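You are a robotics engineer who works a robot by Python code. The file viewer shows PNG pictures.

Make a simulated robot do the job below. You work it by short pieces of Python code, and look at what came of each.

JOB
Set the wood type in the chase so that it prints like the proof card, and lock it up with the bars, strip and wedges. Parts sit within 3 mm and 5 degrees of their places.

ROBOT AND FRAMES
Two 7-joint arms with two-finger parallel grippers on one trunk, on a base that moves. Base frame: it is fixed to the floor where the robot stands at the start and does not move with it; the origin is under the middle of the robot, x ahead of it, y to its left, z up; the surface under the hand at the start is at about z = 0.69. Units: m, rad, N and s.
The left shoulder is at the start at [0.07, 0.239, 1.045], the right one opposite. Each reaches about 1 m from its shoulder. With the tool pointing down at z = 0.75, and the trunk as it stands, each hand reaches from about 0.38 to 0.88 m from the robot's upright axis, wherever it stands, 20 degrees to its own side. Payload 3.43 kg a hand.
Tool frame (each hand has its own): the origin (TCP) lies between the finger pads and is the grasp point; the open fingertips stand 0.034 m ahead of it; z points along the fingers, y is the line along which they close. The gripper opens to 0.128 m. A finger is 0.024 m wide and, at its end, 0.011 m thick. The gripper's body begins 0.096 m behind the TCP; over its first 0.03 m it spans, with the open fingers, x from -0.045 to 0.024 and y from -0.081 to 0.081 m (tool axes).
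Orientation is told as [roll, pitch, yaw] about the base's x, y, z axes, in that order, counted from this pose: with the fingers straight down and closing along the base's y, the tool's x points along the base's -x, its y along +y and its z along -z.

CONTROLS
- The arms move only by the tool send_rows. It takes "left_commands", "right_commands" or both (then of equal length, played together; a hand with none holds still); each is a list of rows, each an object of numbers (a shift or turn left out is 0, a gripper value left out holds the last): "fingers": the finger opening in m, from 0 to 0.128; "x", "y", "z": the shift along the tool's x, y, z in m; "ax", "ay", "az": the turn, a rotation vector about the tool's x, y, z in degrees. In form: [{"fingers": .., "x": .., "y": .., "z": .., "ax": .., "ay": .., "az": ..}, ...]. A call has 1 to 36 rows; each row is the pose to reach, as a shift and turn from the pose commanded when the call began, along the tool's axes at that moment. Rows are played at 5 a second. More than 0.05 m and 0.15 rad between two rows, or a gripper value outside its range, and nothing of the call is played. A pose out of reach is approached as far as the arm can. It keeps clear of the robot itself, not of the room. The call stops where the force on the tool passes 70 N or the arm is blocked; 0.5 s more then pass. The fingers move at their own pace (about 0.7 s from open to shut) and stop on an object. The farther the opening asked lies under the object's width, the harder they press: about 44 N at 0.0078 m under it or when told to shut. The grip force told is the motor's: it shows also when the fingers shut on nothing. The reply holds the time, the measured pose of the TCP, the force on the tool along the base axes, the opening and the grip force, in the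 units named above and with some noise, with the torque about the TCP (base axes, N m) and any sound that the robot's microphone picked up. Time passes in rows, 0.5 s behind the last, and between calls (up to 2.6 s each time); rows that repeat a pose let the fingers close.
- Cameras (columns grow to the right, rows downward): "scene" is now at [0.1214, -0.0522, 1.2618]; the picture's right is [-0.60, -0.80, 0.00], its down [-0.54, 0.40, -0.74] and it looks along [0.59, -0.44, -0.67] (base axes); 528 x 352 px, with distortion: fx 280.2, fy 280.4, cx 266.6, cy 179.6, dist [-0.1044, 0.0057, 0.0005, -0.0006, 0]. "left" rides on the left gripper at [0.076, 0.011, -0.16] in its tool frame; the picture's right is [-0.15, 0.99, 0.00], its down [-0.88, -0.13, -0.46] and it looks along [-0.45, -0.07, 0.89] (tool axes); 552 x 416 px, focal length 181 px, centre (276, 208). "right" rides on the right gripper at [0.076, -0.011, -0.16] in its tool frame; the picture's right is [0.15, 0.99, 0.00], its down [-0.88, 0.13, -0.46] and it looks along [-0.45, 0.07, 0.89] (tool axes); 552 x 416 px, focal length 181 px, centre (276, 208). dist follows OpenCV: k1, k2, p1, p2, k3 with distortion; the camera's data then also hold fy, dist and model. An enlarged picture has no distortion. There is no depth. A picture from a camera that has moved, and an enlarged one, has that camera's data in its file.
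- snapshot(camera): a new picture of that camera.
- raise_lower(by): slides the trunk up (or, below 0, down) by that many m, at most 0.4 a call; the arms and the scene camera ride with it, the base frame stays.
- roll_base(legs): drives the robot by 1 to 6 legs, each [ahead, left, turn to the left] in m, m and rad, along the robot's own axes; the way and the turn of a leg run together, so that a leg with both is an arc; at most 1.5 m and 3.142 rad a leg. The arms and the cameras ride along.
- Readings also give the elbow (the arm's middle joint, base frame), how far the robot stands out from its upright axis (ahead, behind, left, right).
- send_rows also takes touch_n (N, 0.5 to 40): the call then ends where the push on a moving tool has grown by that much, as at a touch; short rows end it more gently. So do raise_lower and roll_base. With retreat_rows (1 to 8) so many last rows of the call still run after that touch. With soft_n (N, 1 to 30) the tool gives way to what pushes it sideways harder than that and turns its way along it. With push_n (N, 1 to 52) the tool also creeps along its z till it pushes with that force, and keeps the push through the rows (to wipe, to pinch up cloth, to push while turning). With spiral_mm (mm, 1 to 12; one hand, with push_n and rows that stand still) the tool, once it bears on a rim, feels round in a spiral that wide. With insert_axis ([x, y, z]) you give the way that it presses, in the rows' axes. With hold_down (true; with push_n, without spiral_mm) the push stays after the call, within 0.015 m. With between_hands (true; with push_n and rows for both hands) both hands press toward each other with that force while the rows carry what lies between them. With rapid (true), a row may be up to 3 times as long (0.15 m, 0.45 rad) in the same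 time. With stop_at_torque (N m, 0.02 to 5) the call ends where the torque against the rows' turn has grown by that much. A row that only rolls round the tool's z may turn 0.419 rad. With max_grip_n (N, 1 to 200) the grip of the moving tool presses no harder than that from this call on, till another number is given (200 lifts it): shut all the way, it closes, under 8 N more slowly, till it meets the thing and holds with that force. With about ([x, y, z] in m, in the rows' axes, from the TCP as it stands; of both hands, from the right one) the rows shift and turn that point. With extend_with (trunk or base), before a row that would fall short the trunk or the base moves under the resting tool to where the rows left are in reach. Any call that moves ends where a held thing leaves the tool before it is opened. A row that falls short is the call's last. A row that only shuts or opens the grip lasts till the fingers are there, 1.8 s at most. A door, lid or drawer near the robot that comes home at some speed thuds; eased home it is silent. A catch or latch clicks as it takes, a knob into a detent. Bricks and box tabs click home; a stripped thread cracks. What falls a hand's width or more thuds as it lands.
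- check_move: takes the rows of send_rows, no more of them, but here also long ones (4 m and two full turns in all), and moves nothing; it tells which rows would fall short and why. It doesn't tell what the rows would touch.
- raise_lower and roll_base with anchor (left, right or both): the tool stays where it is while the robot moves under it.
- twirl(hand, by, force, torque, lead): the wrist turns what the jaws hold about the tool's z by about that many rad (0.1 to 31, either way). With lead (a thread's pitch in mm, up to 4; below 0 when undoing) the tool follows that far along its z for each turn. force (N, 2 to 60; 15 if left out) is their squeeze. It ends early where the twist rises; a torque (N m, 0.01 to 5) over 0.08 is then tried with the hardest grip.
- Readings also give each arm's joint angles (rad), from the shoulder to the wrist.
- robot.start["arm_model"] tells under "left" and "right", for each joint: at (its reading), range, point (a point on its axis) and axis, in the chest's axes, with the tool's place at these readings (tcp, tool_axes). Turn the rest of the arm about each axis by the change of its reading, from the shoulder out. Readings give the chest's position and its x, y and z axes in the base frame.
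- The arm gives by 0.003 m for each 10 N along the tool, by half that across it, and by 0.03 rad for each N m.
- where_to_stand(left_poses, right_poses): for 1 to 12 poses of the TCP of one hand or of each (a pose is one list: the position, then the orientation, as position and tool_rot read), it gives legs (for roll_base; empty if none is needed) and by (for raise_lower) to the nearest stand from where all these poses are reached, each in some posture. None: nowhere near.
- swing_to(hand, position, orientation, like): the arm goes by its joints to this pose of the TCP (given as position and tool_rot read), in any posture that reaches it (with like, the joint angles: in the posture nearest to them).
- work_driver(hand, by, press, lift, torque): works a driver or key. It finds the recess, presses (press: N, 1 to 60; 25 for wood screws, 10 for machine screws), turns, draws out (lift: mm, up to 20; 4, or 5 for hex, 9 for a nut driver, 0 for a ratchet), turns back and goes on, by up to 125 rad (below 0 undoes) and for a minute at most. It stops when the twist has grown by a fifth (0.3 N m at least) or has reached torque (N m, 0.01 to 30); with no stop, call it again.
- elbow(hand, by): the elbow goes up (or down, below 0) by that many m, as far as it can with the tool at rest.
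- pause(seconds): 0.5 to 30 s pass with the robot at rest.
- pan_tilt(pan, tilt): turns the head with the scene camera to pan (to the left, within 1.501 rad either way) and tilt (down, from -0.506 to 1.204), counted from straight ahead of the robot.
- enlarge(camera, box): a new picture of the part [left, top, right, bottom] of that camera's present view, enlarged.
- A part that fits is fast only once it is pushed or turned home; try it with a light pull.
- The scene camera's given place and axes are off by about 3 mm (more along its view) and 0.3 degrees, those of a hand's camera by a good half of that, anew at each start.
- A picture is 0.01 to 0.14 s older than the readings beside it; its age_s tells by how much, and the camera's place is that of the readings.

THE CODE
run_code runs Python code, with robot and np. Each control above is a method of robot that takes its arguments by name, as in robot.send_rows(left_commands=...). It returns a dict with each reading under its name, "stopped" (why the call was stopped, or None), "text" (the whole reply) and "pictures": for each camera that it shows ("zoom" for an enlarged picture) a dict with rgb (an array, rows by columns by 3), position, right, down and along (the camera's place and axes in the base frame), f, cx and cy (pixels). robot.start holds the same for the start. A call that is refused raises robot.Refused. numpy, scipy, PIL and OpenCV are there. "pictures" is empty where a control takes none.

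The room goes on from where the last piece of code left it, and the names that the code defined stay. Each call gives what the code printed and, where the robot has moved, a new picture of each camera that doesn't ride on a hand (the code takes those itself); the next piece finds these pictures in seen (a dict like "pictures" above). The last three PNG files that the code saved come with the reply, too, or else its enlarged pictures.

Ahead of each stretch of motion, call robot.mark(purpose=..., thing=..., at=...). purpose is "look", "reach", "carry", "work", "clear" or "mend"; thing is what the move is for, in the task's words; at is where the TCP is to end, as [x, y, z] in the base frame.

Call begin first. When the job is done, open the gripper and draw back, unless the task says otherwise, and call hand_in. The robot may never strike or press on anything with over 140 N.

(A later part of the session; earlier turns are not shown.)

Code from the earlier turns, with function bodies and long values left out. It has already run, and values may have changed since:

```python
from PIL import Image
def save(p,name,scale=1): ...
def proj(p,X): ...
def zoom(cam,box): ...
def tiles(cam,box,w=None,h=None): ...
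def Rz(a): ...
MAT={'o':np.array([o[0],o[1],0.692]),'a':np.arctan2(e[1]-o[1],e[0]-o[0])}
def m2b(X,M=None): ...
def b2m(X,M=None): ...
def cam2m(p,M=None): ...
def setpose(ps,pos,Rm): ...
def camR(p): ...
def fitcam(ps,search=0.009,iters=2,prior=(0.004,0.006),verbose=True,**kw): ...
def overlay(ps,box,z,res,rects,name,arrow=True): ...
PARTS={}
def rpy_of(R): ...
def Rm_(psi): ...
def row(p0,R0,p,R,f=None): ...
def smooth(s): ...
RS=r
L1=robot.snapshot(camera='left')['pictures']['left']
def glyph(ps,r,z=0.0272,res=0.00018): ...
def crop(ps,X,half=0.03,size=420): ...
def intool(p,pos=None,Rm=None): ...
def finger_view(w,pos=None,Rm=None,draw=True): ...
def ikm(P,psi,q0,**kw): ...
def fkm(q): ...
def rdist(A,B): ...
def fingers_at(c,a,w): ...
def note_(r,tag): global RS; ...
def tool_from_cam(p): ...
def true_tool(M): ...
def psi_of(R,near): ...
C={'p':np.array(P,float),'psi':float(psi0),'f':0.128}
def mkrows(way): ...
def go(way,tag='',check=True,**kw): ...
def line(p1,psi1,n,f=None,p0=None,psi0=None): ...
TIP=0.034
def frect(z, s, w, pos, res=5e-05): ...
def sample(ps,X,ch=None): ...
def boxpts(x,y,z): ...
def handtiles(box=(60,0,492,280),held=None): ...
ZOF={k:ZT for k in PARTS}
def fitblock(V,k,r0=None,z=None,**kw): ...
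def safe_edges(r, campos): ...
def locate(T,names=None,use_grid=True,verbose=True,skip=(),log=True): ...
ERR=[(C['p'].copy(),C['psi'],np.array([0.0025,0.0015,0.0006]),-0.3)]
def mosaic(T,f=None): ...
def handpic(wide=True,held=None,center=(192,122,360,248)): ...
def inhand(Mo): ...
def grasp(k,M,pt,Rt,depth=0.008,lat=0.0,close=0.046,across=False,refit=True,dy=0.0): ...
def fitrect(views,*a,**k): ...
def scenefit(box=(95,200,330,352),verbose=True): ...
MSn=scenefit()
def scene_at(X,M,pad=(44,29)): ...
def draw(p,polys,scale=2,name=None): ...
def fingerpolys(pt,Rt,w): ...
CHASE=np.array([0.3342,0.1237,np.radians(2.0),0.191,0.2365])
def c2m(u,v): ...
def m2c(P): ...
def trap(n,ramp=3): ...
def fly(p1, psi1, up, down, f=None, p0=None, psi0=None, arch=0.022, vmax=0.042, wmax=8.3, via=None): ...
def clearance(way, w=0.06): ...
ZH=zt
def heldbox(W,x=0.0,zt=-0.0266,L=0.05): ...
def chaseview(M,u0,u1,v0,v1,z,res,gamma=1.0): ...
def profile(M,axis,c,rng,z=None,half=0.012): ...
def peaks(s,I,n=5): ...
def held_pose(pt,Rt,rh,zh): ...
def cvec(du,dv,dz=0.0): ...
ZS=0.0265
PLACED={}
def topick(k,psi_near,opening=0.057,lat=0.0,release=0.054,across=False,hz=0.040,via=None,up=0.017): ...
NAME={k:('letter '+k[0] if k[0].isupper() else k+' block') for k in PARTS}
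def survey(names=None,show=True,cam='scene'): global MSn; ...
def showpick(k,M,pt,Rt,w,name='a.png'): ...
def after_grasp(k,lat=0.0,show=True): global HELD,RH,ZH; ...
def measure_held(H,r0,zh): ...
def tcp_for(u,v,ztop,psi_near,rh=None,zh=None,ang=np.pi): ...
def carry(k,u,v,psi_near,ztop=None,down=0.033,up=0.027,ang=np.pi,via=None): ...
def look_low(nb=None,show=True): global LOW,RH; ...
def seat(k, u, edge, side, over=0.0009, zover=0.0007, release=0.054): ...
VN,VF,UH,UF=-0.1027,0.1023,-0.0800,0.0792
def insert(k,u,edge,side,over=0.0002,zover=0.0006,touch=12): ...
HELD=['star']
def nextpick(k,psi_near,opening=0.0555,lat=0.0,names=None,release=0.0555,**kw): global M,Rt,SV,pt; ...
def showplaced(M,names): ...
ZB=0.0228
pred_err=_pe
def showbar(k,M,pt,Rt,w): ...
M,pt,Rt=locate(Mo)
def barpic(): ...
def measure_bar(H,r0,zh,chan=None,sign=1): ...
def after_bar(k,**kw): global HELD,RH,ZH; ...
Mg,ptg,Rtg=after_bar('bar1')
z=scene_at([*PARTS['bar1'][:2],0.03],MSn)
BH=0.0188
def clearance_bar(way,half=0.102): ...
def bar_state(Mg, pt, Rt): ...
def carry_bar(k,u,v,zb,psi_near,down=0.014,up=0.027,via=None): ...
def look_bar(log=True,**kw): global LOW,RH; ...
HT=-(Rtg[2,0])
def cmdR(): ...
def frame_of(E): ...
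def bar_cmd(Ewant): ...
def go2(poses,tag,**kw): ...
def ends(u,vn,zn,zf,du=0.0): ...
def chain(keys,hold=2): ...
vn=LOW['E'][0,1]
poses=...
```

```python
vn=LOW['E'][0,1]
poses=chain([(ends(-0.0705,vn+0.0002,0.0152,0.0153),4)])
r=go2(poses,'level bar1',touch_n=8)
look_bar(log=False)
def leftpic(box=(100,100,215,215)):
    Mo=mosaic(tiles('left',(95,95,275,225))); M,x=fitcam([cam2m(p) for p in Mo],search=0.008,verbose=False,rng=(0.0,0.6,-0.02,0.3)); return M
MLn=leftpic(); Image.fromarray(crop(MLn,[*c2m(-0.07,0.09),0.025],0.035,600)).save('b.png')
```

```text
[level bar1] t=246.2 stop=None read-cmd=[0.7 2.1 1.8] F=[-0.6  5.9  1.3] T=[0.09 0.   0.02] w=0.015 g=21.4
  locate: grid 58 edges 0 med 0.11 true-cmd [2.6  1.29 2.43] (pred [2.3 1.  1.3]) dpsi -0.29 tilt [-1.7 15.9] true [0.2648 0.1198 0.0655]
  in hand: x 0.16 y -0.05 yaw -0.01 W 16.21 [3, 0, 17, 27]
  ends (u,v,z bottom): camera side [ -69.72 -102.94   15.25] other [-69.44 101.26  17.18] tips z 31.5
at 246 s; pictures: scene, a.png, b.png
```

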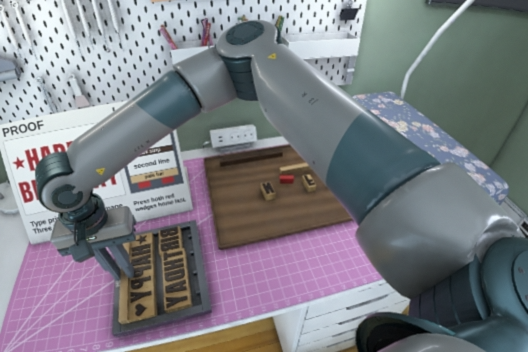

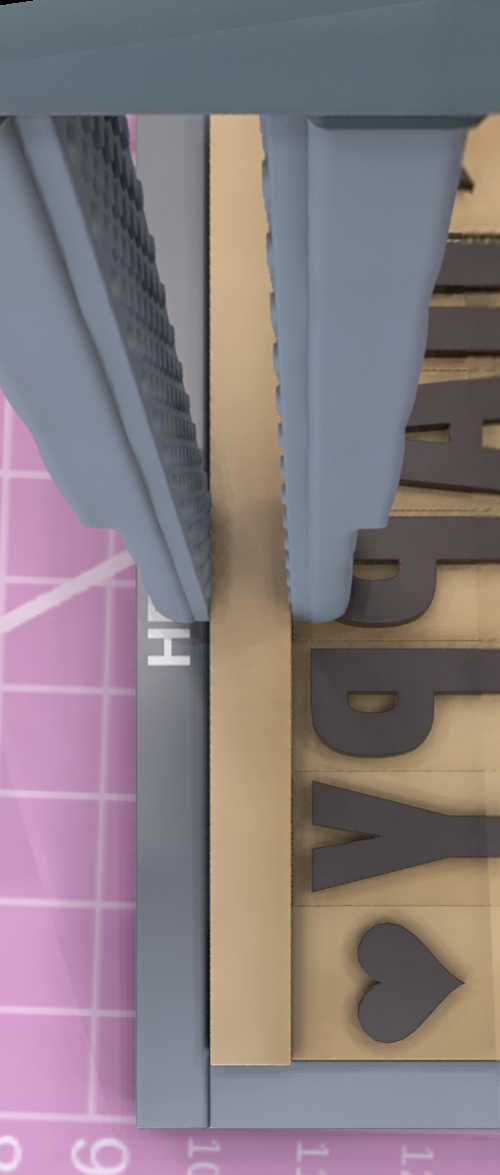

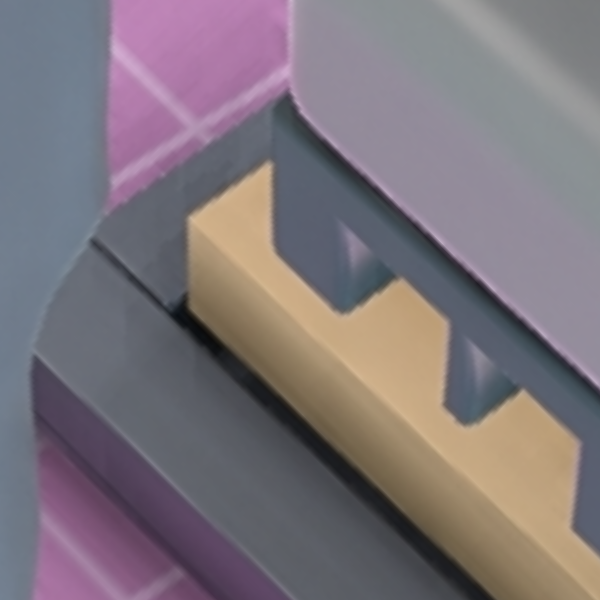

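```python
qn=np.array(RS['right_joint angles']); p_,R_,pts=fkm(qn); off=LOW['pt']-p_; wc=LOW['pt']+LOW['Rt']@np.array([0,0,-0.236]); el=pts[3]+off
fd=wc-el; fd[2]=0; fd/=np.linalg.norm(fd); ax6=np.cross([0,0,1.],fd); print(wc,fd,ax6)
def cyl(c,ax,fd,r,h):
    t=np.linspace(0,2*np.pi,40); return [(c+s*h*ax+r*(np.cos(t)[:,None]*fd+np.sin(t)[:,None]*np.array([0,0,1.])),(255,0,0)) for s in(1,-1)]
z=scene_at(wc,MSn,pad=(60,40)); draw(z,cyl(wc,ax6,fd,0.04,0.04),2,'a.png')
mLn=setpose([L1],MLn[0]['position'],camR(MLn[0]))[0]; c=proj(mLn,wc); print(c)
save(robot.snapshot(camera='left')['pictures']['left'],'b.png',2)
```

```text
[0.26523371 0.1160459  0.30151683] [-0.96564098 -0.25987976  0.        ] [ 0.25987976 -0.96564098  0.        ]
[ 79.27951808 220.18170294]
at 246 s; pictures: a.png, b.png
```

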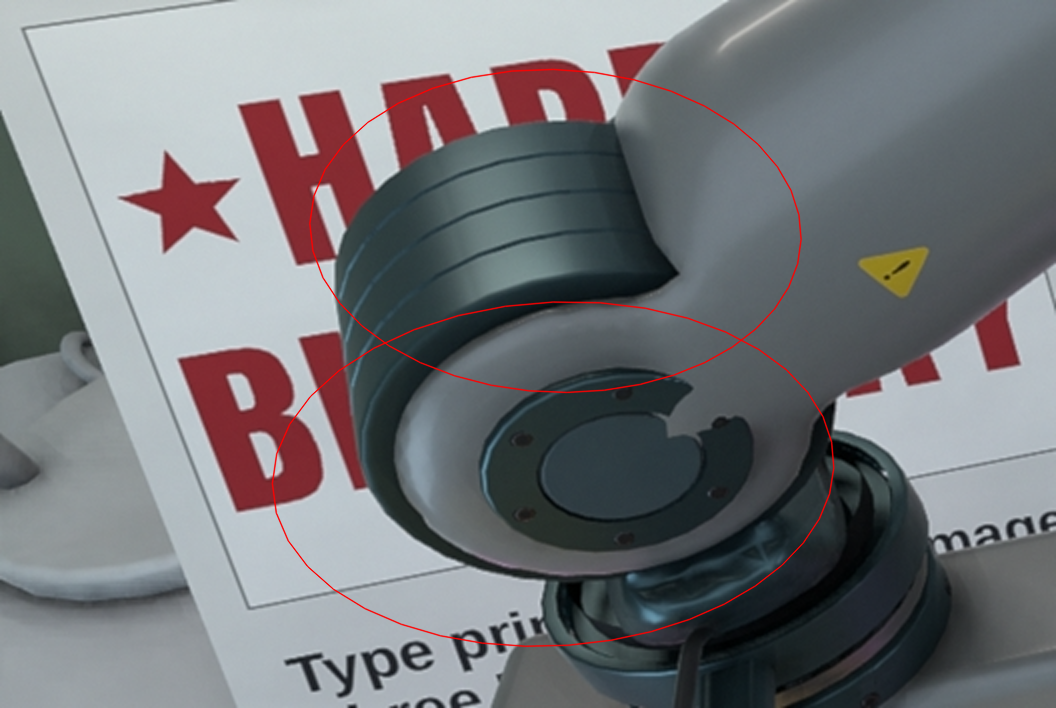

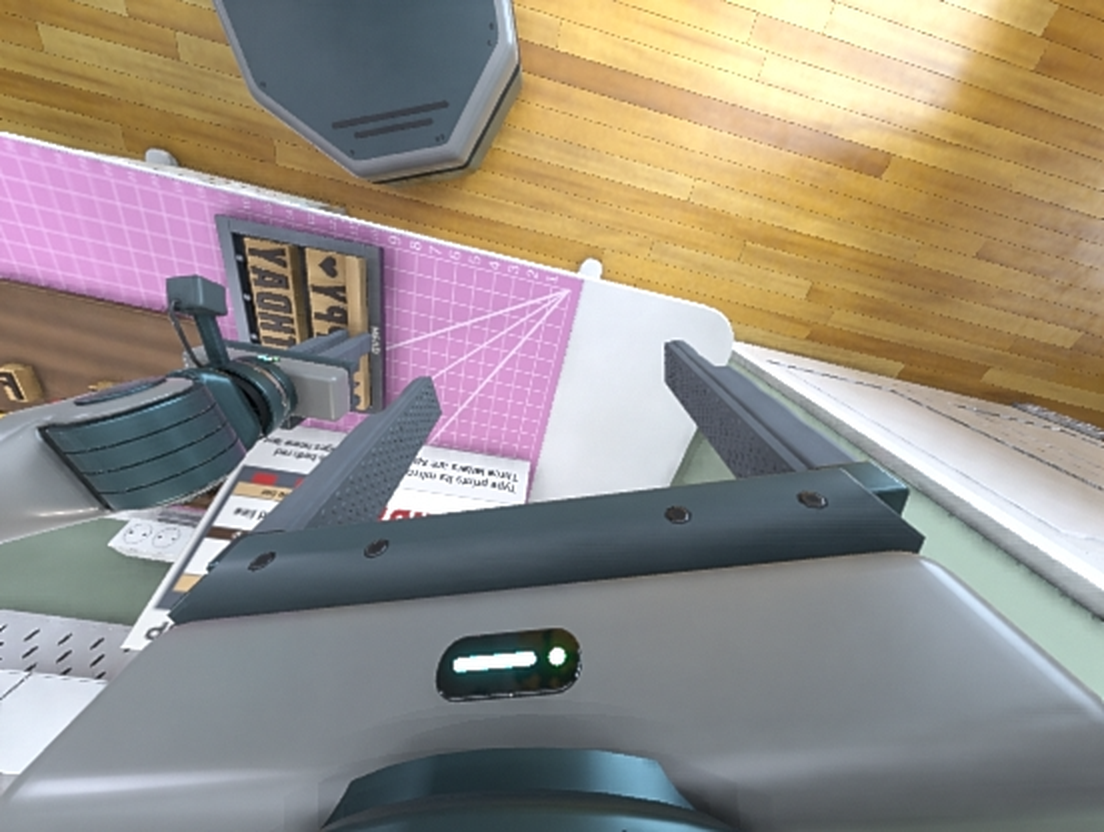

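```python
def clearance(way,w=0.06):
    best=(9,None)
    cb=np.array([0.4203,0.3068,0]); ct=np.array([0.4138,0.4666,0.257]); cl=np.array([-0.0016,0.2863,0]); ex=(cb-cl)/np.linalg.norm(cb-cl); ey=ct-cb; ey-=ex*(ex@ey); Hh=np.linalg.norm(ey); ey/=Hh; en=np.cross(ex,ey)
    S=[((0.085,-0.012,-0.17),0.03),((0,0,-0.18),0.038),((0,0,-0.236),0.047),((0,0,0.025),0.035)]+[((0,y,-0.12),0.032) for y in(-0.055,0,0.055)]
    for p,psi,_ in way:
        R=Rm_(np.radians(psi))
        for c,rad in S:
            X=p+R@c
            d=X-cl; dc=np.linalg.norm([max(0,d@ex-0.423,-(d@ex)),max(0,d@ey-Hh,-(d@ey)),d@en])
            bx=lambda lo,hi:np.linalg.norm(np.maximum(0,np.maximum(np.array(lo)-X,X-hi)))
            for n,dd in(('card',dc),('bins',bx((0.43,0.515,0.265),(0.96,0.7,0.42))),('case',bx((0.965,0.03,0),(1.16,0.55,0.146)))):
                if dd-rad<best[0]: best=(round(dd-rad,3),n)
    return best
def leave_to(k,psi_near,opening,pre,hz=0.038,via=None,across=True,up=0.012,lat=0.0):
    r0=PARTS[k]; want=np.degrees(r0[2])+(0 if across else 90); want=psi_near+((want-psi_near+90)%180-90)
    ux=np.array([np.cos(np.radians(want)),np.sin(np.radians(want))])
    tgt=np.r_[r0[:2]+lat*ux,hz+TIP]; e,ea=pred_err(tgt,want)
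    way=fly(tgt-e,want-ea,up,0.008,f=opening,p0=pre[-1][0],via=via,arch=0.015); cl=clearance(way); print('  rows',len(way),cl); assert cl[0]>0.005
    poses=pre+[(p,Rm_(np.radians(ps)),f) for p,ps,f in way]
    t=robot.check_move(right_commands=[row(C['p'],cmdR(),p,R,f) for p,R,f in poses])['text']; assert 'every row' in t,t
    robot.mark(purpose='reach',thing=NAME[k],at=m2b(tgt-e-[0,0,0.02]).tolist())
    C['psi']=way[-1][1] if False else C['psi']
    r=go2(poses,'to '+k); C['psi']=float(way[-1][1]); C['R']=None; return r
ZPL={'bar1':0.0059+BH,'bar2':0.0059+BH,'strip':0.0059+BH}
p,R=bar_cmd(ends(-0.0700,LOW['E'][0,1]+0.0009,0.0152,0.0160))
pre=[(p,R,None),(p,R,None),(p,R,0.024)]
PLACED['bar1']=np.array([*c2m(-0.0700,-0.0005),CHASE[2]+np.pi/2,0.2042,0.016]); PARTS.pop('bar1')
for k in('star','H1','A2'): PLACED[k][:2]=c2m(-0.0366,m2c(PLACED[k][:2])[1])
r=leave_to('strip',-180,0.024,pre,via=np.array([0.03,-0.03]))
SV=survey(['bar1','star','H1','A2','P2','heart'])
```

```text
rows 21 (0.013, 'bins')
[to strip] t=251.4 stop=None read-cmd=[-0.4  0.2  0.6] F=[ 0.8 -0.9  0.4] T=[0.03 0.01 0.01] w=0.024 g=0.1
  scene bar1: u -70.21 v -0.13 yaw 0.02 size 204.0x15.4 v-edges -7.85 7.58 [3, 3, 40, 33]
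  scene star: u -36.06 v 85.98 yaw -0.04 size 49.9x32.2 v-edges 69.89 102.08 [6, 6, 9, 9]
  scene H1: u -36.07 v 54.51 yaw 0.03 size 50.0x28.0 v-edges 40.50 68.51 [5, 5, 1, 9]
  scene A2: u -36.07 v 26.68 yaw 0.34 size 49.9x28.4 v-edges 12.47 40.88 [5, 5, 9, 7]
  scene P2: u -35.91 v -2.20 yaw -0.08 size 48.7x27.5 v-edges -15.93 11.53 [1, 2, 9, 0]
  scene heart: u -36.15 v -86.72 yaw 0.10 size 50.1x32.0 v-edges -102.70 -70.74 [6, 6, 10, 10]
at 251 s; pictures: scene, s.png
```

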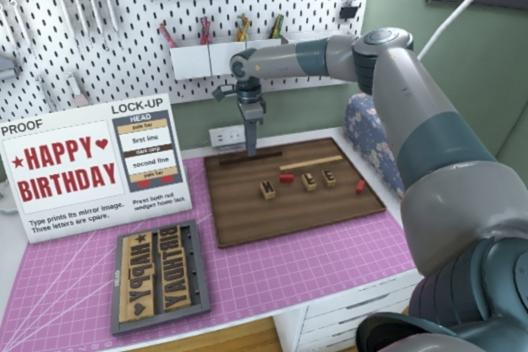

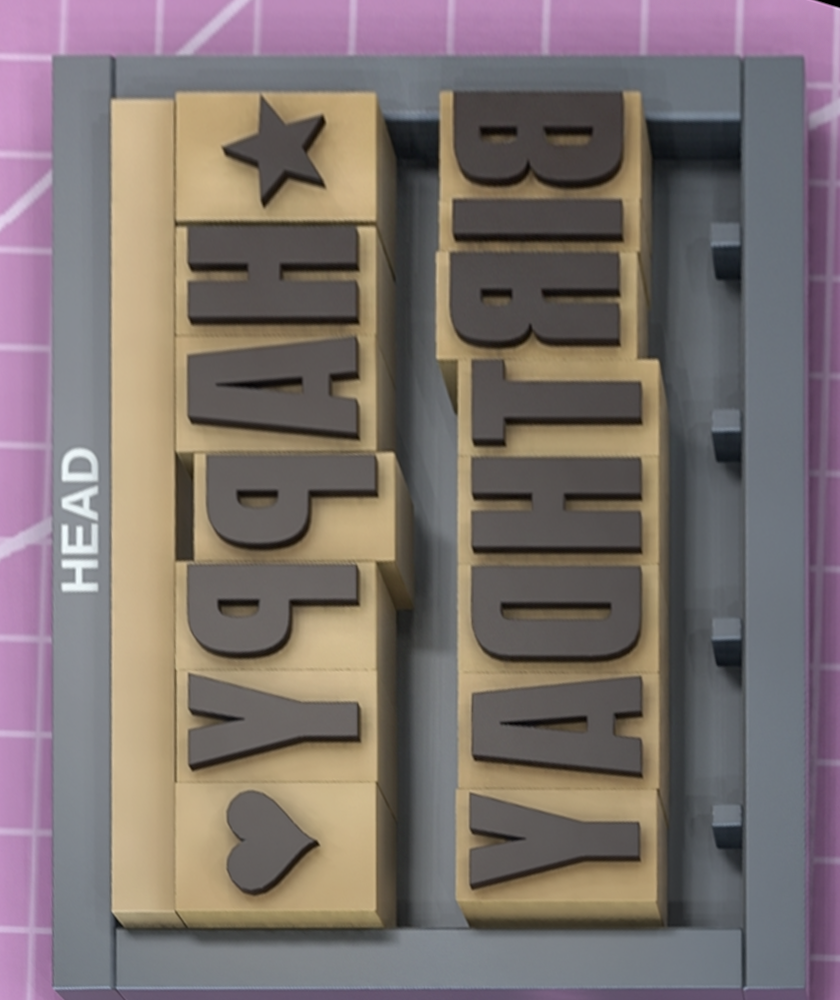

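```python
r_,info=fitrect(MSn,PLACED['P2']+np.r_[cvec(0.0047,0)[:2],0,0,0],ZS); PLACED['P2'][:3]=r_[:3]; print('P2',m2c(r_[:2])*1000,info)
Mo=handpic(); M,pt,Rt=locate(Mo)
Mb=setpose(barpic(),M[0]['position'],camR(M[0]))
for sg in(0,1,-1):
    r_,info=fitrect(Mb,PARTS['strip'],ZB,sign=sg,minG=2,srchs=(0.0015,0.0008),chan=[.33,.33,.33]); print(sg,np.round((r_[:2]-PARTS['strip'][:2])*1000,2),round(np.degrees(r_[2]),2),np.round(r_[3:]*1000,2),info)
c=PARTS['strip'][:2]; im=overlay(Mb,(c[0]-0.115,c[0]+0.115,c[1]-0.025,c[1]+0.025),ZB,0.00017,{},None); im2=overlay(Mb,(c[0]-0.115,c[0]+0.115,c[1]-0.025,c[1]+0.025),ZB,0.00017,{'s':PARTS['strip']},None,False)
Image.fromarray((np.vstack([im,im2])*1.6).clip(0,255).astype(np.uint8)).save('a.png')
```

```text
P2 [-31.51938697  -1.93528236] ([5, 5, 8, 1], 20)
  locate: grid 0 edges 22 med 0.16 true-cmd [0.98 2.37 2.6 ] (pred [3.3 1.8 0.5]) dpsi 0.38 tilt [-4.1  0.1] true [0.6163 0.4578 0.0741]
0 [-0.    0.76] 0.3 [204.2   10.54] ([0, 0, 37, 18], 56)
1 [-0.    0.73] 0.26 [204.2   10.62] ([0, 0, 37, 14], 51)
-1 [-0.    1.36] 0.34 [204.2   11.38] ([0, 0, 31, 22], 61)
at 251 s; pictures: a.png
```

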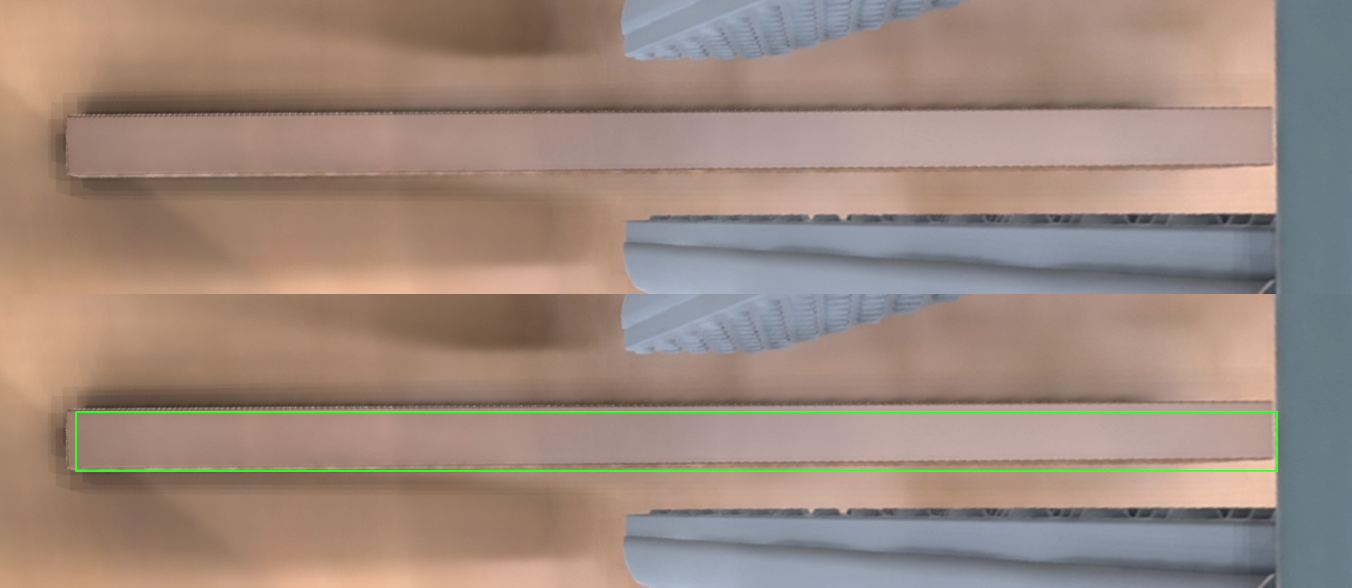

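```python
ERR[-1]=(ERR[-1][0],ERR[-1][1],np.array([0.002,0.0015,0.0015]),0.0)
PARTS['strip'][:3]+=[-0.0011,0.001,np.radians(0.45)]
r=grasp('strip',M,pt,Rt,depth=0.0037,across=True,close=0.005,refit=False)
Mo=barpic(); H=inhand(Mo); HELD=['strip']
_,Rrep=tool_from_cam(Mo[0]); Rrep=Rz(-MAT['a'])@Rrep; print('reported tilt',Rrep[:2,2]*1000,'read z',b2m(r['right_position'])[2])
Mg,ptg,Rtg=locate(handpic(),skip=('strip',),log=False)
z=scene_at([*PARTS['strip'][:2],0.03],MSn); draw(z,fingerpolys(ptg,Rtg,0.010),2,'a.png')
im=overlay(H,(-0.12,0.12,-0.02,0.02),-0.0295,0.0002,{},None); Image.fromarray((im*1.6).clip(0,255).astype(np.uint8)).save('h.png')
```

```text
move [  1.26   0.46 -20.96] turn 0.1
[grasp strip] t=253.2 stop=None read-cmd=[ 1.  -0.7 -0.6] F=[-0.7  0.9  0.4] w=0.0089 g=21.5 q=[ 1.73  0.76 -2.05  1.19 -1.31  1.27 -0.84] elbow=[0.81 0.19 0.38]
    {'left_mean force': [-0.08, -0.01, 0.04], 'right_mean force': [0.16, 0.04, 0.18], "right joints allow a turn about the tool's z of": [3.84, -2.094]}
reported tilt [-1.12099978 -1.51621256] read z 0.049900000000000055
  locate: grid 0 edges 19 med 0.14 true-cmd [2.49 2.29 1.19] (pred [3.2 1.8 0.6]) dpsi 0.16 tilt [-1.5 -1.5] true [0.6191 0.4582 0.0517]
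at 253 s; pictures: scene, a.png, h.png
```

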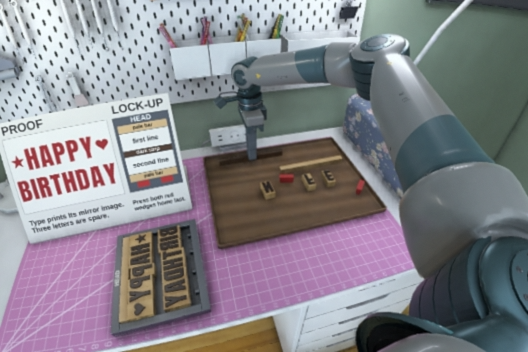

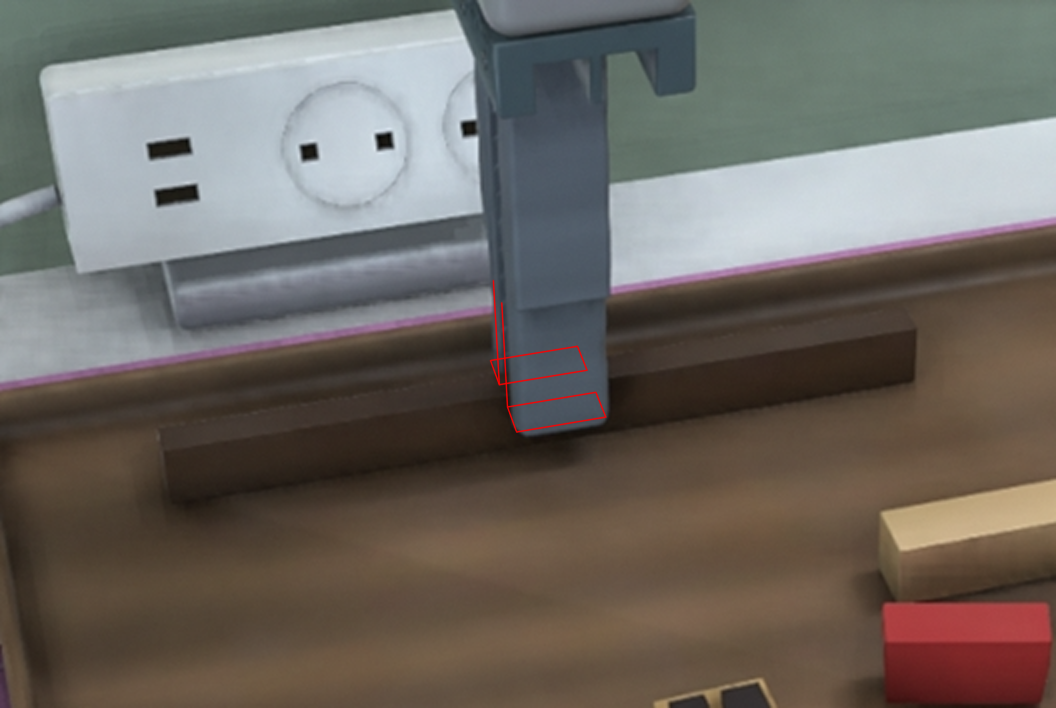

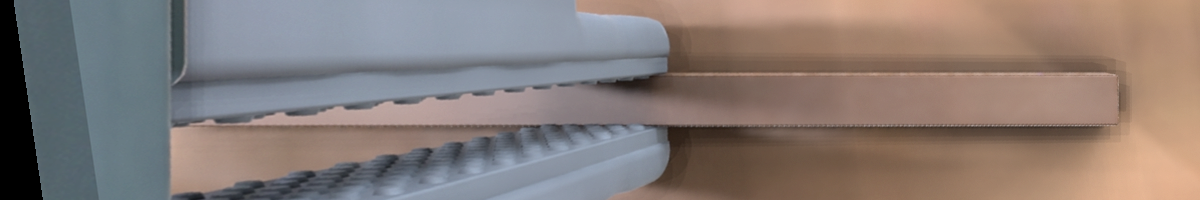

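```python
ZH=-0.0284; RH=np.array([0.0015,0.0001,0.0,0.2042,0.010]); HT=-0.0013
SK=dict(sign=0,chan=[.33,.33,.33])
def measure_bar(H,r0,zh,chan=None,sign=1):
    r_,info=fitrect(H,r0,zh,fixL=r0[3],srchs=(0.001,0.0006),edges=(0,2,3),chan=chan,sign=sign,minG=2)
    print('  in hand: x %.2f y %.2f yaw %.2f W %.2f'%(r_[0]*1000,r_[1]*1000,np.degrees(r_[2]),r_[4]*1000),info[0]); r_[4]=r0[4]
    return r_
RH=measure_bar(H,RH,ZH,**SK)
r=carry_bar('strip',0.0012,-0.075,0.0335,-88,down=0.010,up=0.030,via=np.array([0.045,-0.03]))
look_bar(**SK)
```

```text
in hand: x 1.35 y 0.39 yaw -0.10 W 10.66 [3, 0, 17, 22]
  rows 25 clearance (0.012, 'bins') 0.062
[carry strip] t=258.6 stop=None read-cmd=[-1.1 -0.4  1.4] F=[ 1.  -0.5 -0.8] w=0.0089 g=22.0 q=[ 1.82  0.3  -1.93  2.15 -1.52  1.21 -1.  ] elbow=[0.61 0.2  0.44]
    {"right joints allow a turn about the tool's z of": [4.014, -1.92]}
  locate: grid 61 edges 0 med 0.07 true-cmd [ 2.26 -0.08  2.01] (pred [2.4 1.  1.4]) dpsi -0.24 tilt [ 0.1 -1.1] true [0.3374 0.0491 0.0813]
  in hand: x 1.20 y -0.04 yaw 0.16 W 10.03 [2, 0, 10, 23]
  ends (u,v,z bottom): camera side [   0.62 -178.03   34.1 ] other [ 0.49 26.17 34.15] tips z 47.3
at 259 s; pictures: scene, a.png
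```

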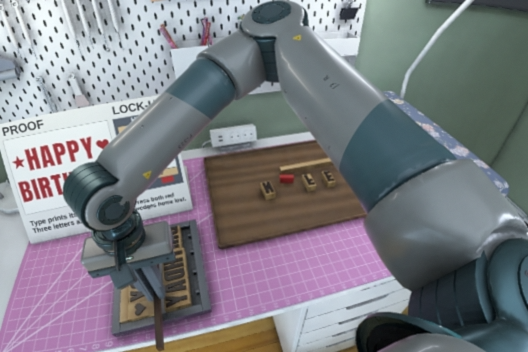

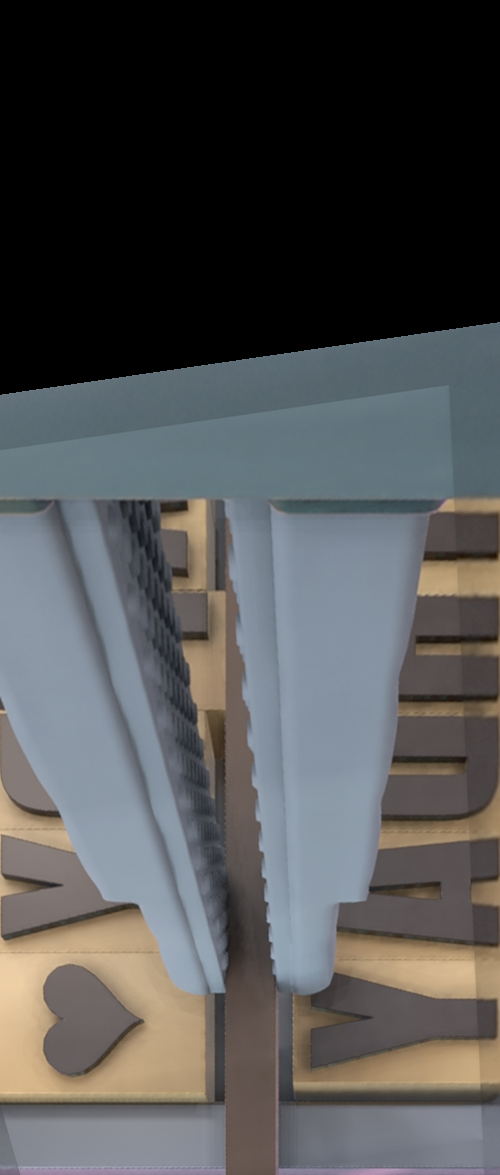

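```python
def barpolys(E,W,col=(0,255,0)):
    out=[]
    for e in E:
        P=[np.r_[c2m(e[0]+a*W/2,e[1]),e[2]+b*BH] for a,b in((-1,0),(1,0),(1,1),(-1,1),(-1,0))]; out.append((np.array(P),col))
    return out
def left_at(X,M,pad=(46,34)):
    c=proj(setpose([L1],M[0]['position'],camR(M[0]))[0],X); c=np.clip(c,pad,np.array([552,416])-pad-1)
    return setpose([zoom('left',[c[0]-pad[0],c[1]-pad[1],c[0]+pad[0],c[1]+pad[1]+1])],M[0]['position'],camR(M[0]))[0]
MLn=leftpic(); MSn=scenefit(box=(0,215,330,352))
E=LOW['E']; ims=[]
for e in E:
    X=np.r_[c2m(e[0],e[1]),e[2]+0.01]
    for p in(left_at(X,MLn),scene_at(X,MSn)):
        im=draw(p,barpolys([e],0.010),3); c=proj(p,X)*3; c=np.clip(c,200,np.array(im.shape[1::-1])-200).astype(int); ims.append((im[c[1]-200:c[1]+200,c[0]-200:c[0]+200]*1.3).clip(0,255).astype(np.uint8))
Image.fromarray(np.vstack([np.hstack(ims[:2]),np.hstack(ims[2:])])).save('a.png')
```

```text
n 74 rms mm [0.191 0.125] dpos mm [0.81 2.33 2.2 ] drot deg [-0.275  0.08   0.019]
at 259 s; pictures: a.png
```

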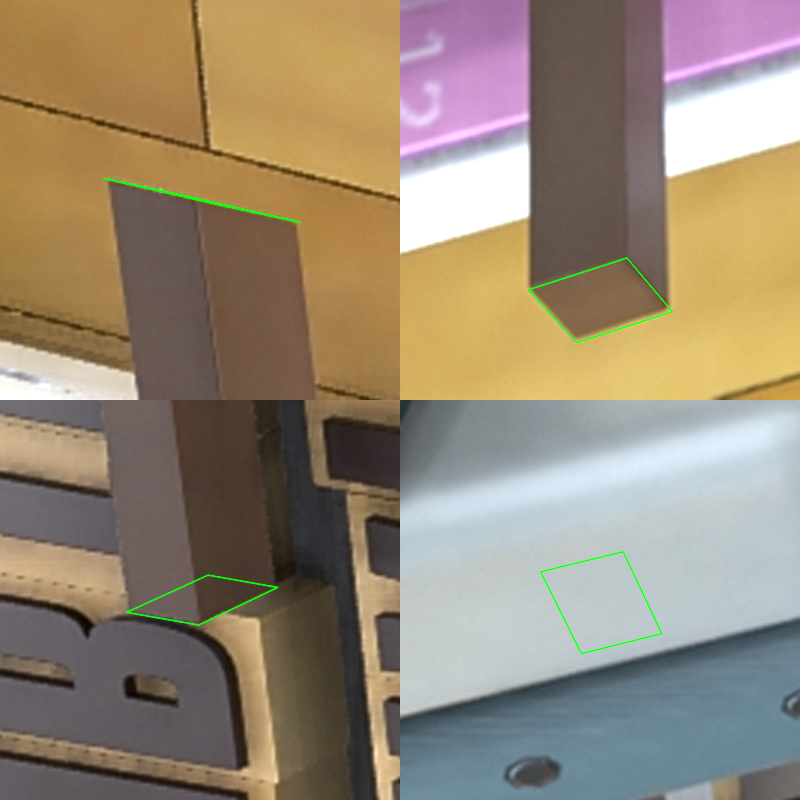

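```python
v0=LOW['E'][0,1]
poses=chain([(ends(0.0010,v0,0.0228,0.0226),3),(ends(-0.0046,v0+0.004,0.0227,0.0226),2),(ends(-0.0042,-0.0993,0.0227,0.0228),7),(ends(-0.0038,-0.0993,0.0160,0.0238),3),(ends(-0.0038,VN-0.0008,0.0158,0.0236),3)])
r=go2(poses,'dip strip',touch_n=10)
look_bar(log=False,**SK)
```

```text
[dip strip] t=264.4 stop=None read-cmd=[-0.3 -1.3 -0.4] F=[-0.3  1.9  0.7] T=[ 0.09 -0.01  0.01] w=0.0089 g=22.0
  locate: grid 70 edges 0 med 0.11 true-cmd [1.8  0.76 1.23] (pred [2.3 0.9 1.4]) dpsi -0.24 tilt [ 1.5 36.6] true [0.3301 0.1224 0.0661]
  in hand: x 1.25 y 0.25 yaw 0.16 W 10.57 [3, 0, 17, 14]
  ends (u,v,z bottom): camera side [  -3.81 -102.71   15.06] other [ -3.82 101.34  22.79] tips z 32.1
at 264 s; pictures: scene, a.png
```

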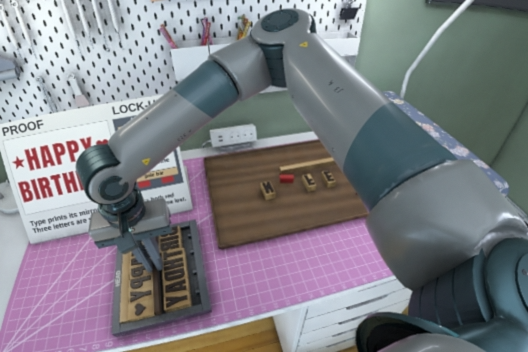

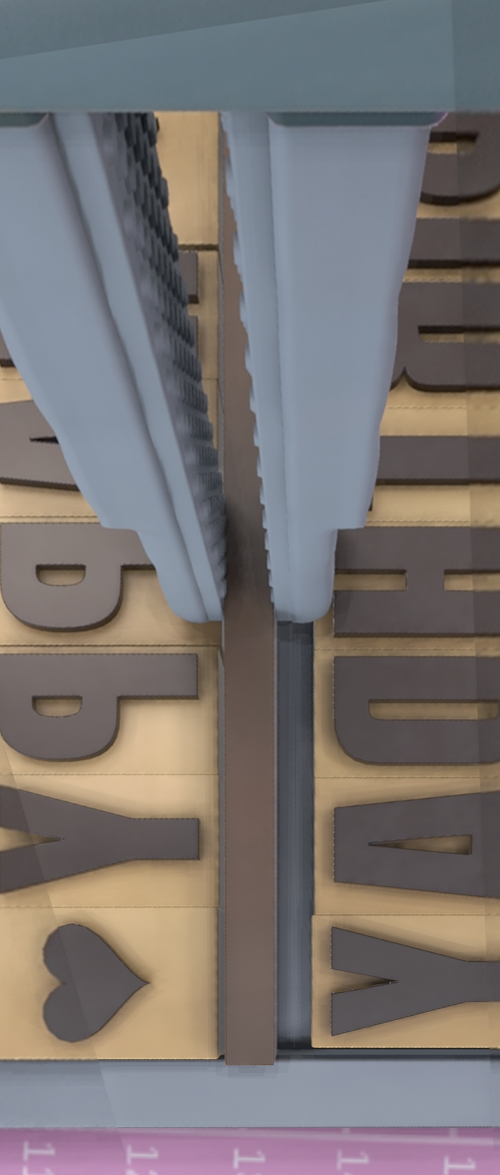

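```python
vn=LOW['E'][0,1]
poses=chain([(ends(-0.0038,vn+0.0004,0.0174,0.0182),3)])
r=go2(poses,'level strip',touch_n=8)
look_bar(log=False,**SK)
E=LOW['E']; ims=[]
for e in E:
    X=np.r_[c2m(e[0],e[1]),e[2]+0.01]
    for p in(left_at(X,MLn),scene_at(X,MSn)):
        im=draw(p,barpolys([e],0.010),3); c=proj(p,X)*3; c=np.clip(c,200,np.array(im.shape[1::-1])-200).astype(int); ims.append((im[c[1]-200:c[1]+200,c[0]-200:c[0]+200]*1.3).clip(0,255).astype(np.uint8))
Image.fromarray(np.vstack([np.hstack(ims[:2]),np.hstack(ims[2:])])).save('b.png')
```

```text
[level strip] t=265.6 stop=None read-cmd=[-0.4 -1.1  0.5] F=[ 1.1  2.6 -0.2] T=[0.18 0.01 0.02] w=0.0089 g=21.7
  locate: grid 70 edges 0 med 0.11 true-cmd [ 1.98 -0.08  1.41] (pred [2.3 0.9 1.4]) dpsi -0.18 tilt [ 3.5 10.6] true [0.3302 0.1236 0.0652]
  in hand: x 1.25 y 0.24 yaw 0.20 W 10.54 [3, 0, 17, 14]
  ends (u,v,z bottom): camera side [  -3.44 -102.78   16.77] other [ -3.79 101.4   19.17] tips z 31.2
at 266 s; pictures: scene, a.png, b.png
```

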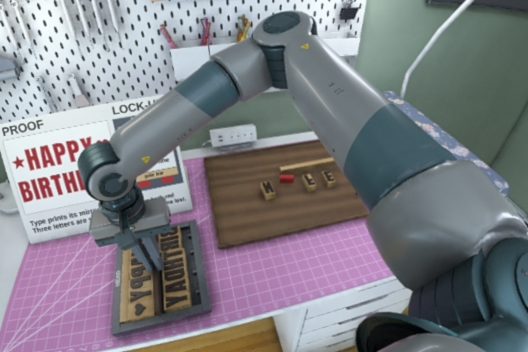

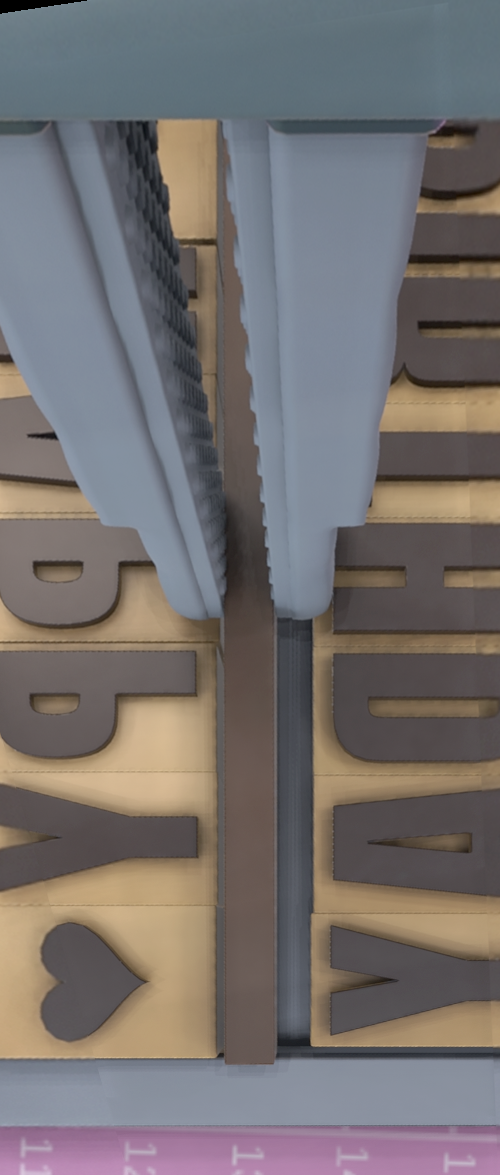

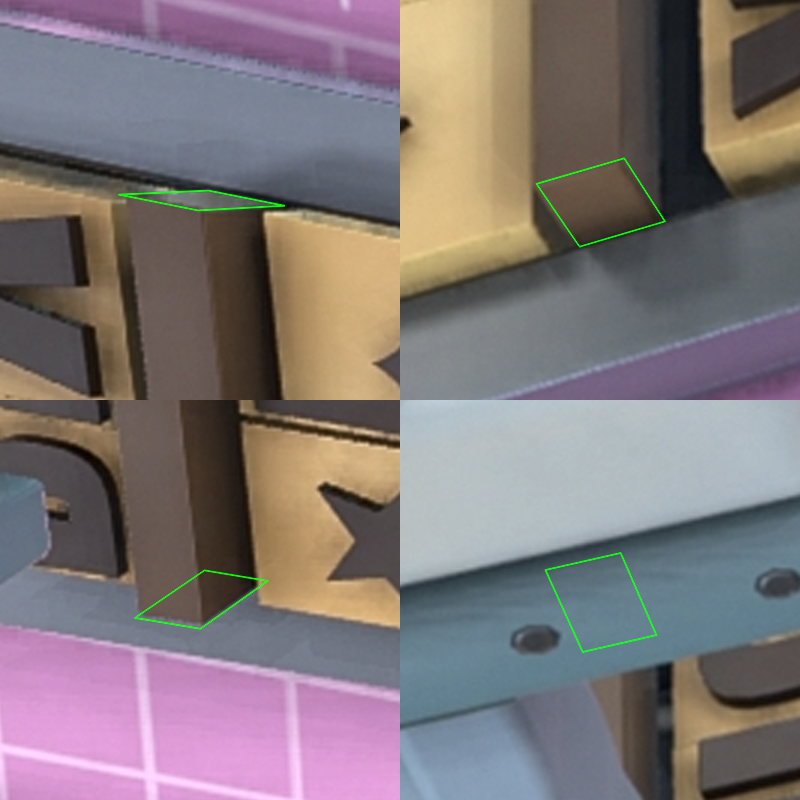

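```python
pre=[(C['p'].copy(),cmdR(),0.020)]
PLACED['strip']=np.array([*c2m(-0.0036,-0.0005),CHASE[2]+np.pi/2,0.2042,0.010]); PARTS.pop('strip')
PLACED['P2'][:2]=c2m(-0.0348,-0.0017)
r=leave_to('bar2',-180,0.027,pre)
SV=survey(['bar1','strip','A2','P2','P1','R','H2'])
Mo=handpic(); M,pt,Rt=locate(Mo); showbar('bar2',M,pt,Rt,0.027)
```

```text
rows 21 (0.077, 'bins')
[to bar2] t=270.6 stop=None read-cmd=[ 0.9  0.2 -0.4] F=[-0.1  0.4 -0.2] T=[0.   0.   0.01] w=0.0271 g=0.1
  scene bar1: u -70.52 v -0.14 yaw 0.05 size 204.0x15.7 v-edges -7.99 7.71 [3, 3, 40, 36]
  scene strip: u -3.82 v 0.02 yaw 0.11 size 203.9x9.6 v-edges -4.78 4.82 [0, 3, 38, 40]
  scene A2: u -36.19 v 26.71 yaw 0.06 size 50.0x28.4 v-edges 12.54 40.89 [5, 5, 10, 7]
  scene P2: u -34.80 v -1.55 yaw 0.13 size 50.2x26.3 v-edges -14.70 11.60 [0, 0, 10, 1]
  scene P1: u -36.15 v -28.67 yaw 0.04 size 50.1x26.4 v-edges -41.85 -15.48 [5, 5, 7, 2]
  scene R: u 29.00 v 48.88 yaw 0.00 size 50.3x27.2 v-edges 35.28 62.49 [5, 5, 4, 0]
  scene H2: u 35.07 v -2.81 yaw -0.06 size 50.4x27.3 v-edges -16.44 10.82 [5, 5, 8, 0]
  locate: grid 16 edges 32 med 0.06 true-cmd [3.51 2.13 0.54] (pred [4.  2.1 0.7]) dpsi -0.03 tilt [7.7 1.4] true [0.7898 0.3748 0.0718]
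at 271 s; pictures: scene, s.png, a.png
```

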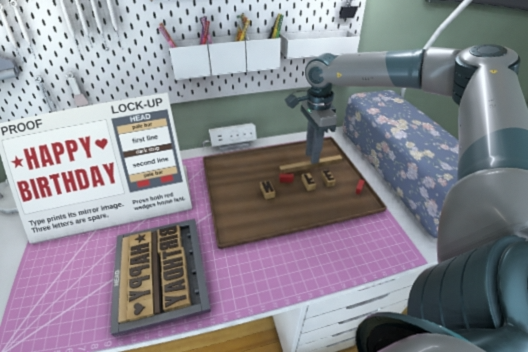

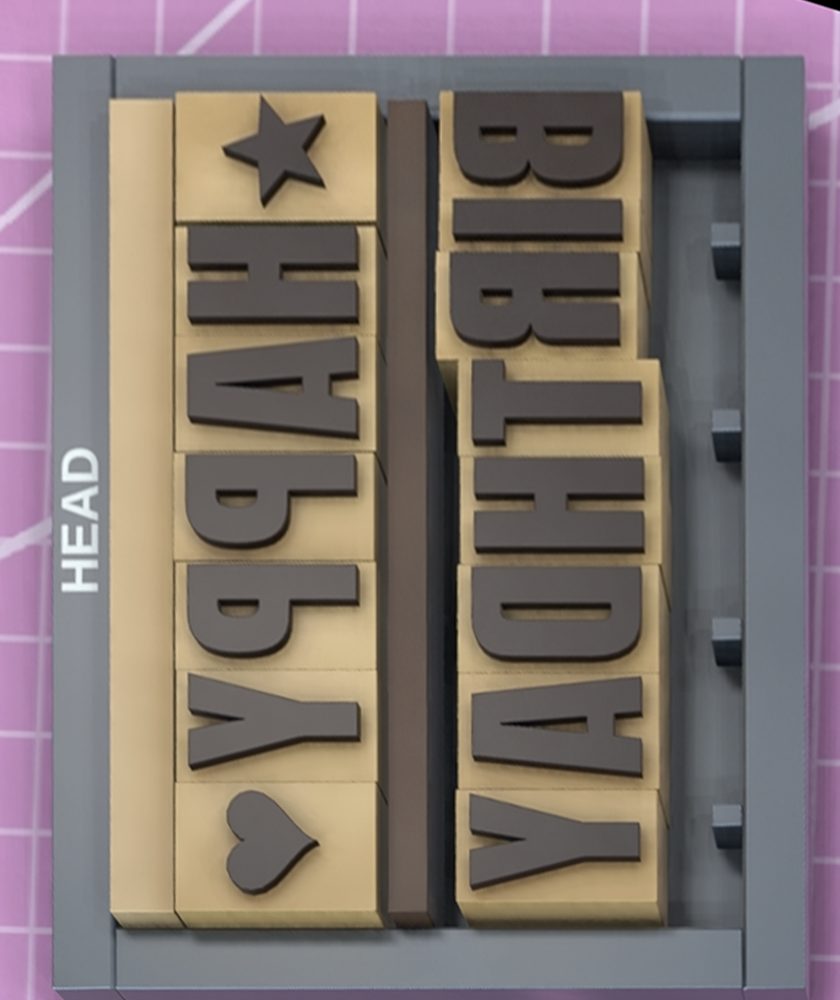

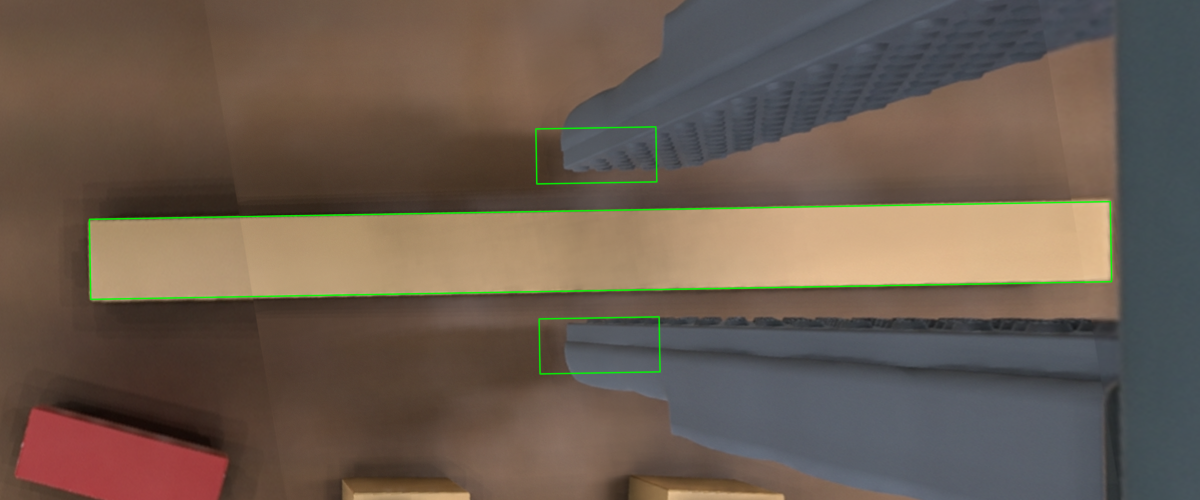

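```python
r=grasp('bar2',M,pt,Rt,depth=0.0042,across=True,close=0.011)
Mg,ptg,Rtg=after_bar('bar2')
HT=-(Rtg[2,0]); print('HT',HT, 'read z',b2m(r['right_position'])[2])
```

```text
refit bar2 [-0.2   0.05] 0.12 ([0, 3, 38, 0], 41)
  move [  0.31   0.03 -19.24] turn 0.13
[grasp bar2] t=272.4 stop=None read-cmd=[ 0.3 -1.1 -0.2] F=[ 0.5 -0.1  0.4] w=0.0148 g=21.9 q=[ 1.88  1.18 -2.16  1.54 -1.44  1.28 -0.9 ] elbow=[0.96 0.1  0.39]
    {'left_mean force': [-0.12, 0.17, -0.23], 'right_mean force': [-0.2, -0.05, 0.16], "right joints allow a turn about the tool's z of": [3.84, -2.094]}
  locate: grid 5 edges 21 med 0.03 true-cmd [3.69 1.25 0.09] (pred [4.  2.1 0.7]) dpsi -0.07 tilt [7.7 0.7] true [0.7903 0.374  0.0521]
  in hand: x 0.74 y 0.15 yaw 0.05 W 16.36 [3, 0, 17, 27]
  depth 4.7 expected [ 0.19 -0.82] tilt [7.7 0.7]
HT 0.007684675274009615 read z 0.05190000000000006
at 272 s; pictures: scene, h.png
```

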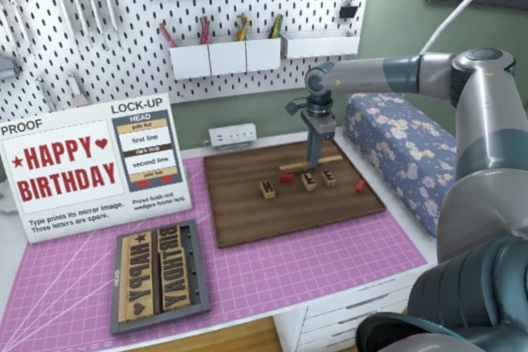

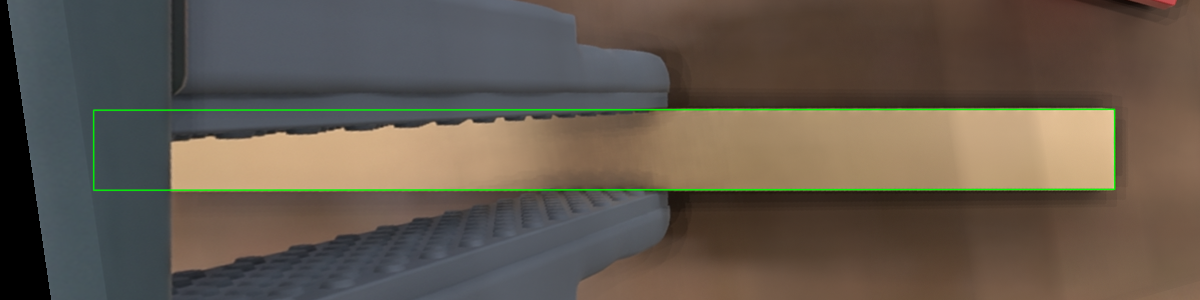

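```python
ZH=-0.0296
r=carry_bar('bar2',0.0730,0.0028,0.0232,-88,down=0.014,up=0.029,via=np.array([0.02,-0.02]))
look_bar()
def endviews(W):
    E=LOW['E']; ims=[]
    for e in E:
        X=np.r_[c2m(e[0],e[1]),e[2]+0.01]
        for p in(left_at(X,MLn),scene_at(X,MSn)):
            im=draw(p,barpolys([e],W),3); c=proj(p,X)*3; c=np.clip(c,200,np.array(im.shape[1::-1])-200).astype(int); ims.append(im[c[1]-200:c[1]+200,c[0]-200:c[0]+200])
    Image.fromarray(np.vstack([np.hstack(ims[:2]),np.hstack(ims[2:])])).save('b.png')
MLn=leftpic(); MSn=scenefit(box=(0,215,330,352)); endviews(0.016)
```

```text
rows 24 clearance (0.076, 'bins') 0.066
[carry bar2] t=277.4 stop=None read-cmd=[ 0.4 -0.5  2. ] F=[-0.2  0.2 -1. ] w=0.0148 g=22.1 q=[ 1.82  0.52 -1.98  2.13 -1.54  1.22 -1.25] elbow=[0.71 0.2  0.42]
    {"right joints allow a turn about the tool's z of": [4.189, -1.745]}
  locate: grid 74 edges 0 med 0.10 true-cmd [ 3.39 -0.03  2.48] (pred [2.5 1.  1.3]) dpsi -0.01 tilt [ 3.  -1.9] true [0.4078 0.1287 0.0727]
  in hand: x 0.79 y 0.09 yaw 0.08 W 16.48 [3, 0, 17, 27]
  ends (u,v,z bottom): camera side [  74.03 -100.56   25.34] other [ 73.88 103.64  23.35] tips z 38.7
n 83 rms mm [0.192 0.121] dpos mm [1.14 1.78 1.84] drot deg [-0.215  0.103  0.038]
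at 277 s; pictures: scene, a.png, b.png
```

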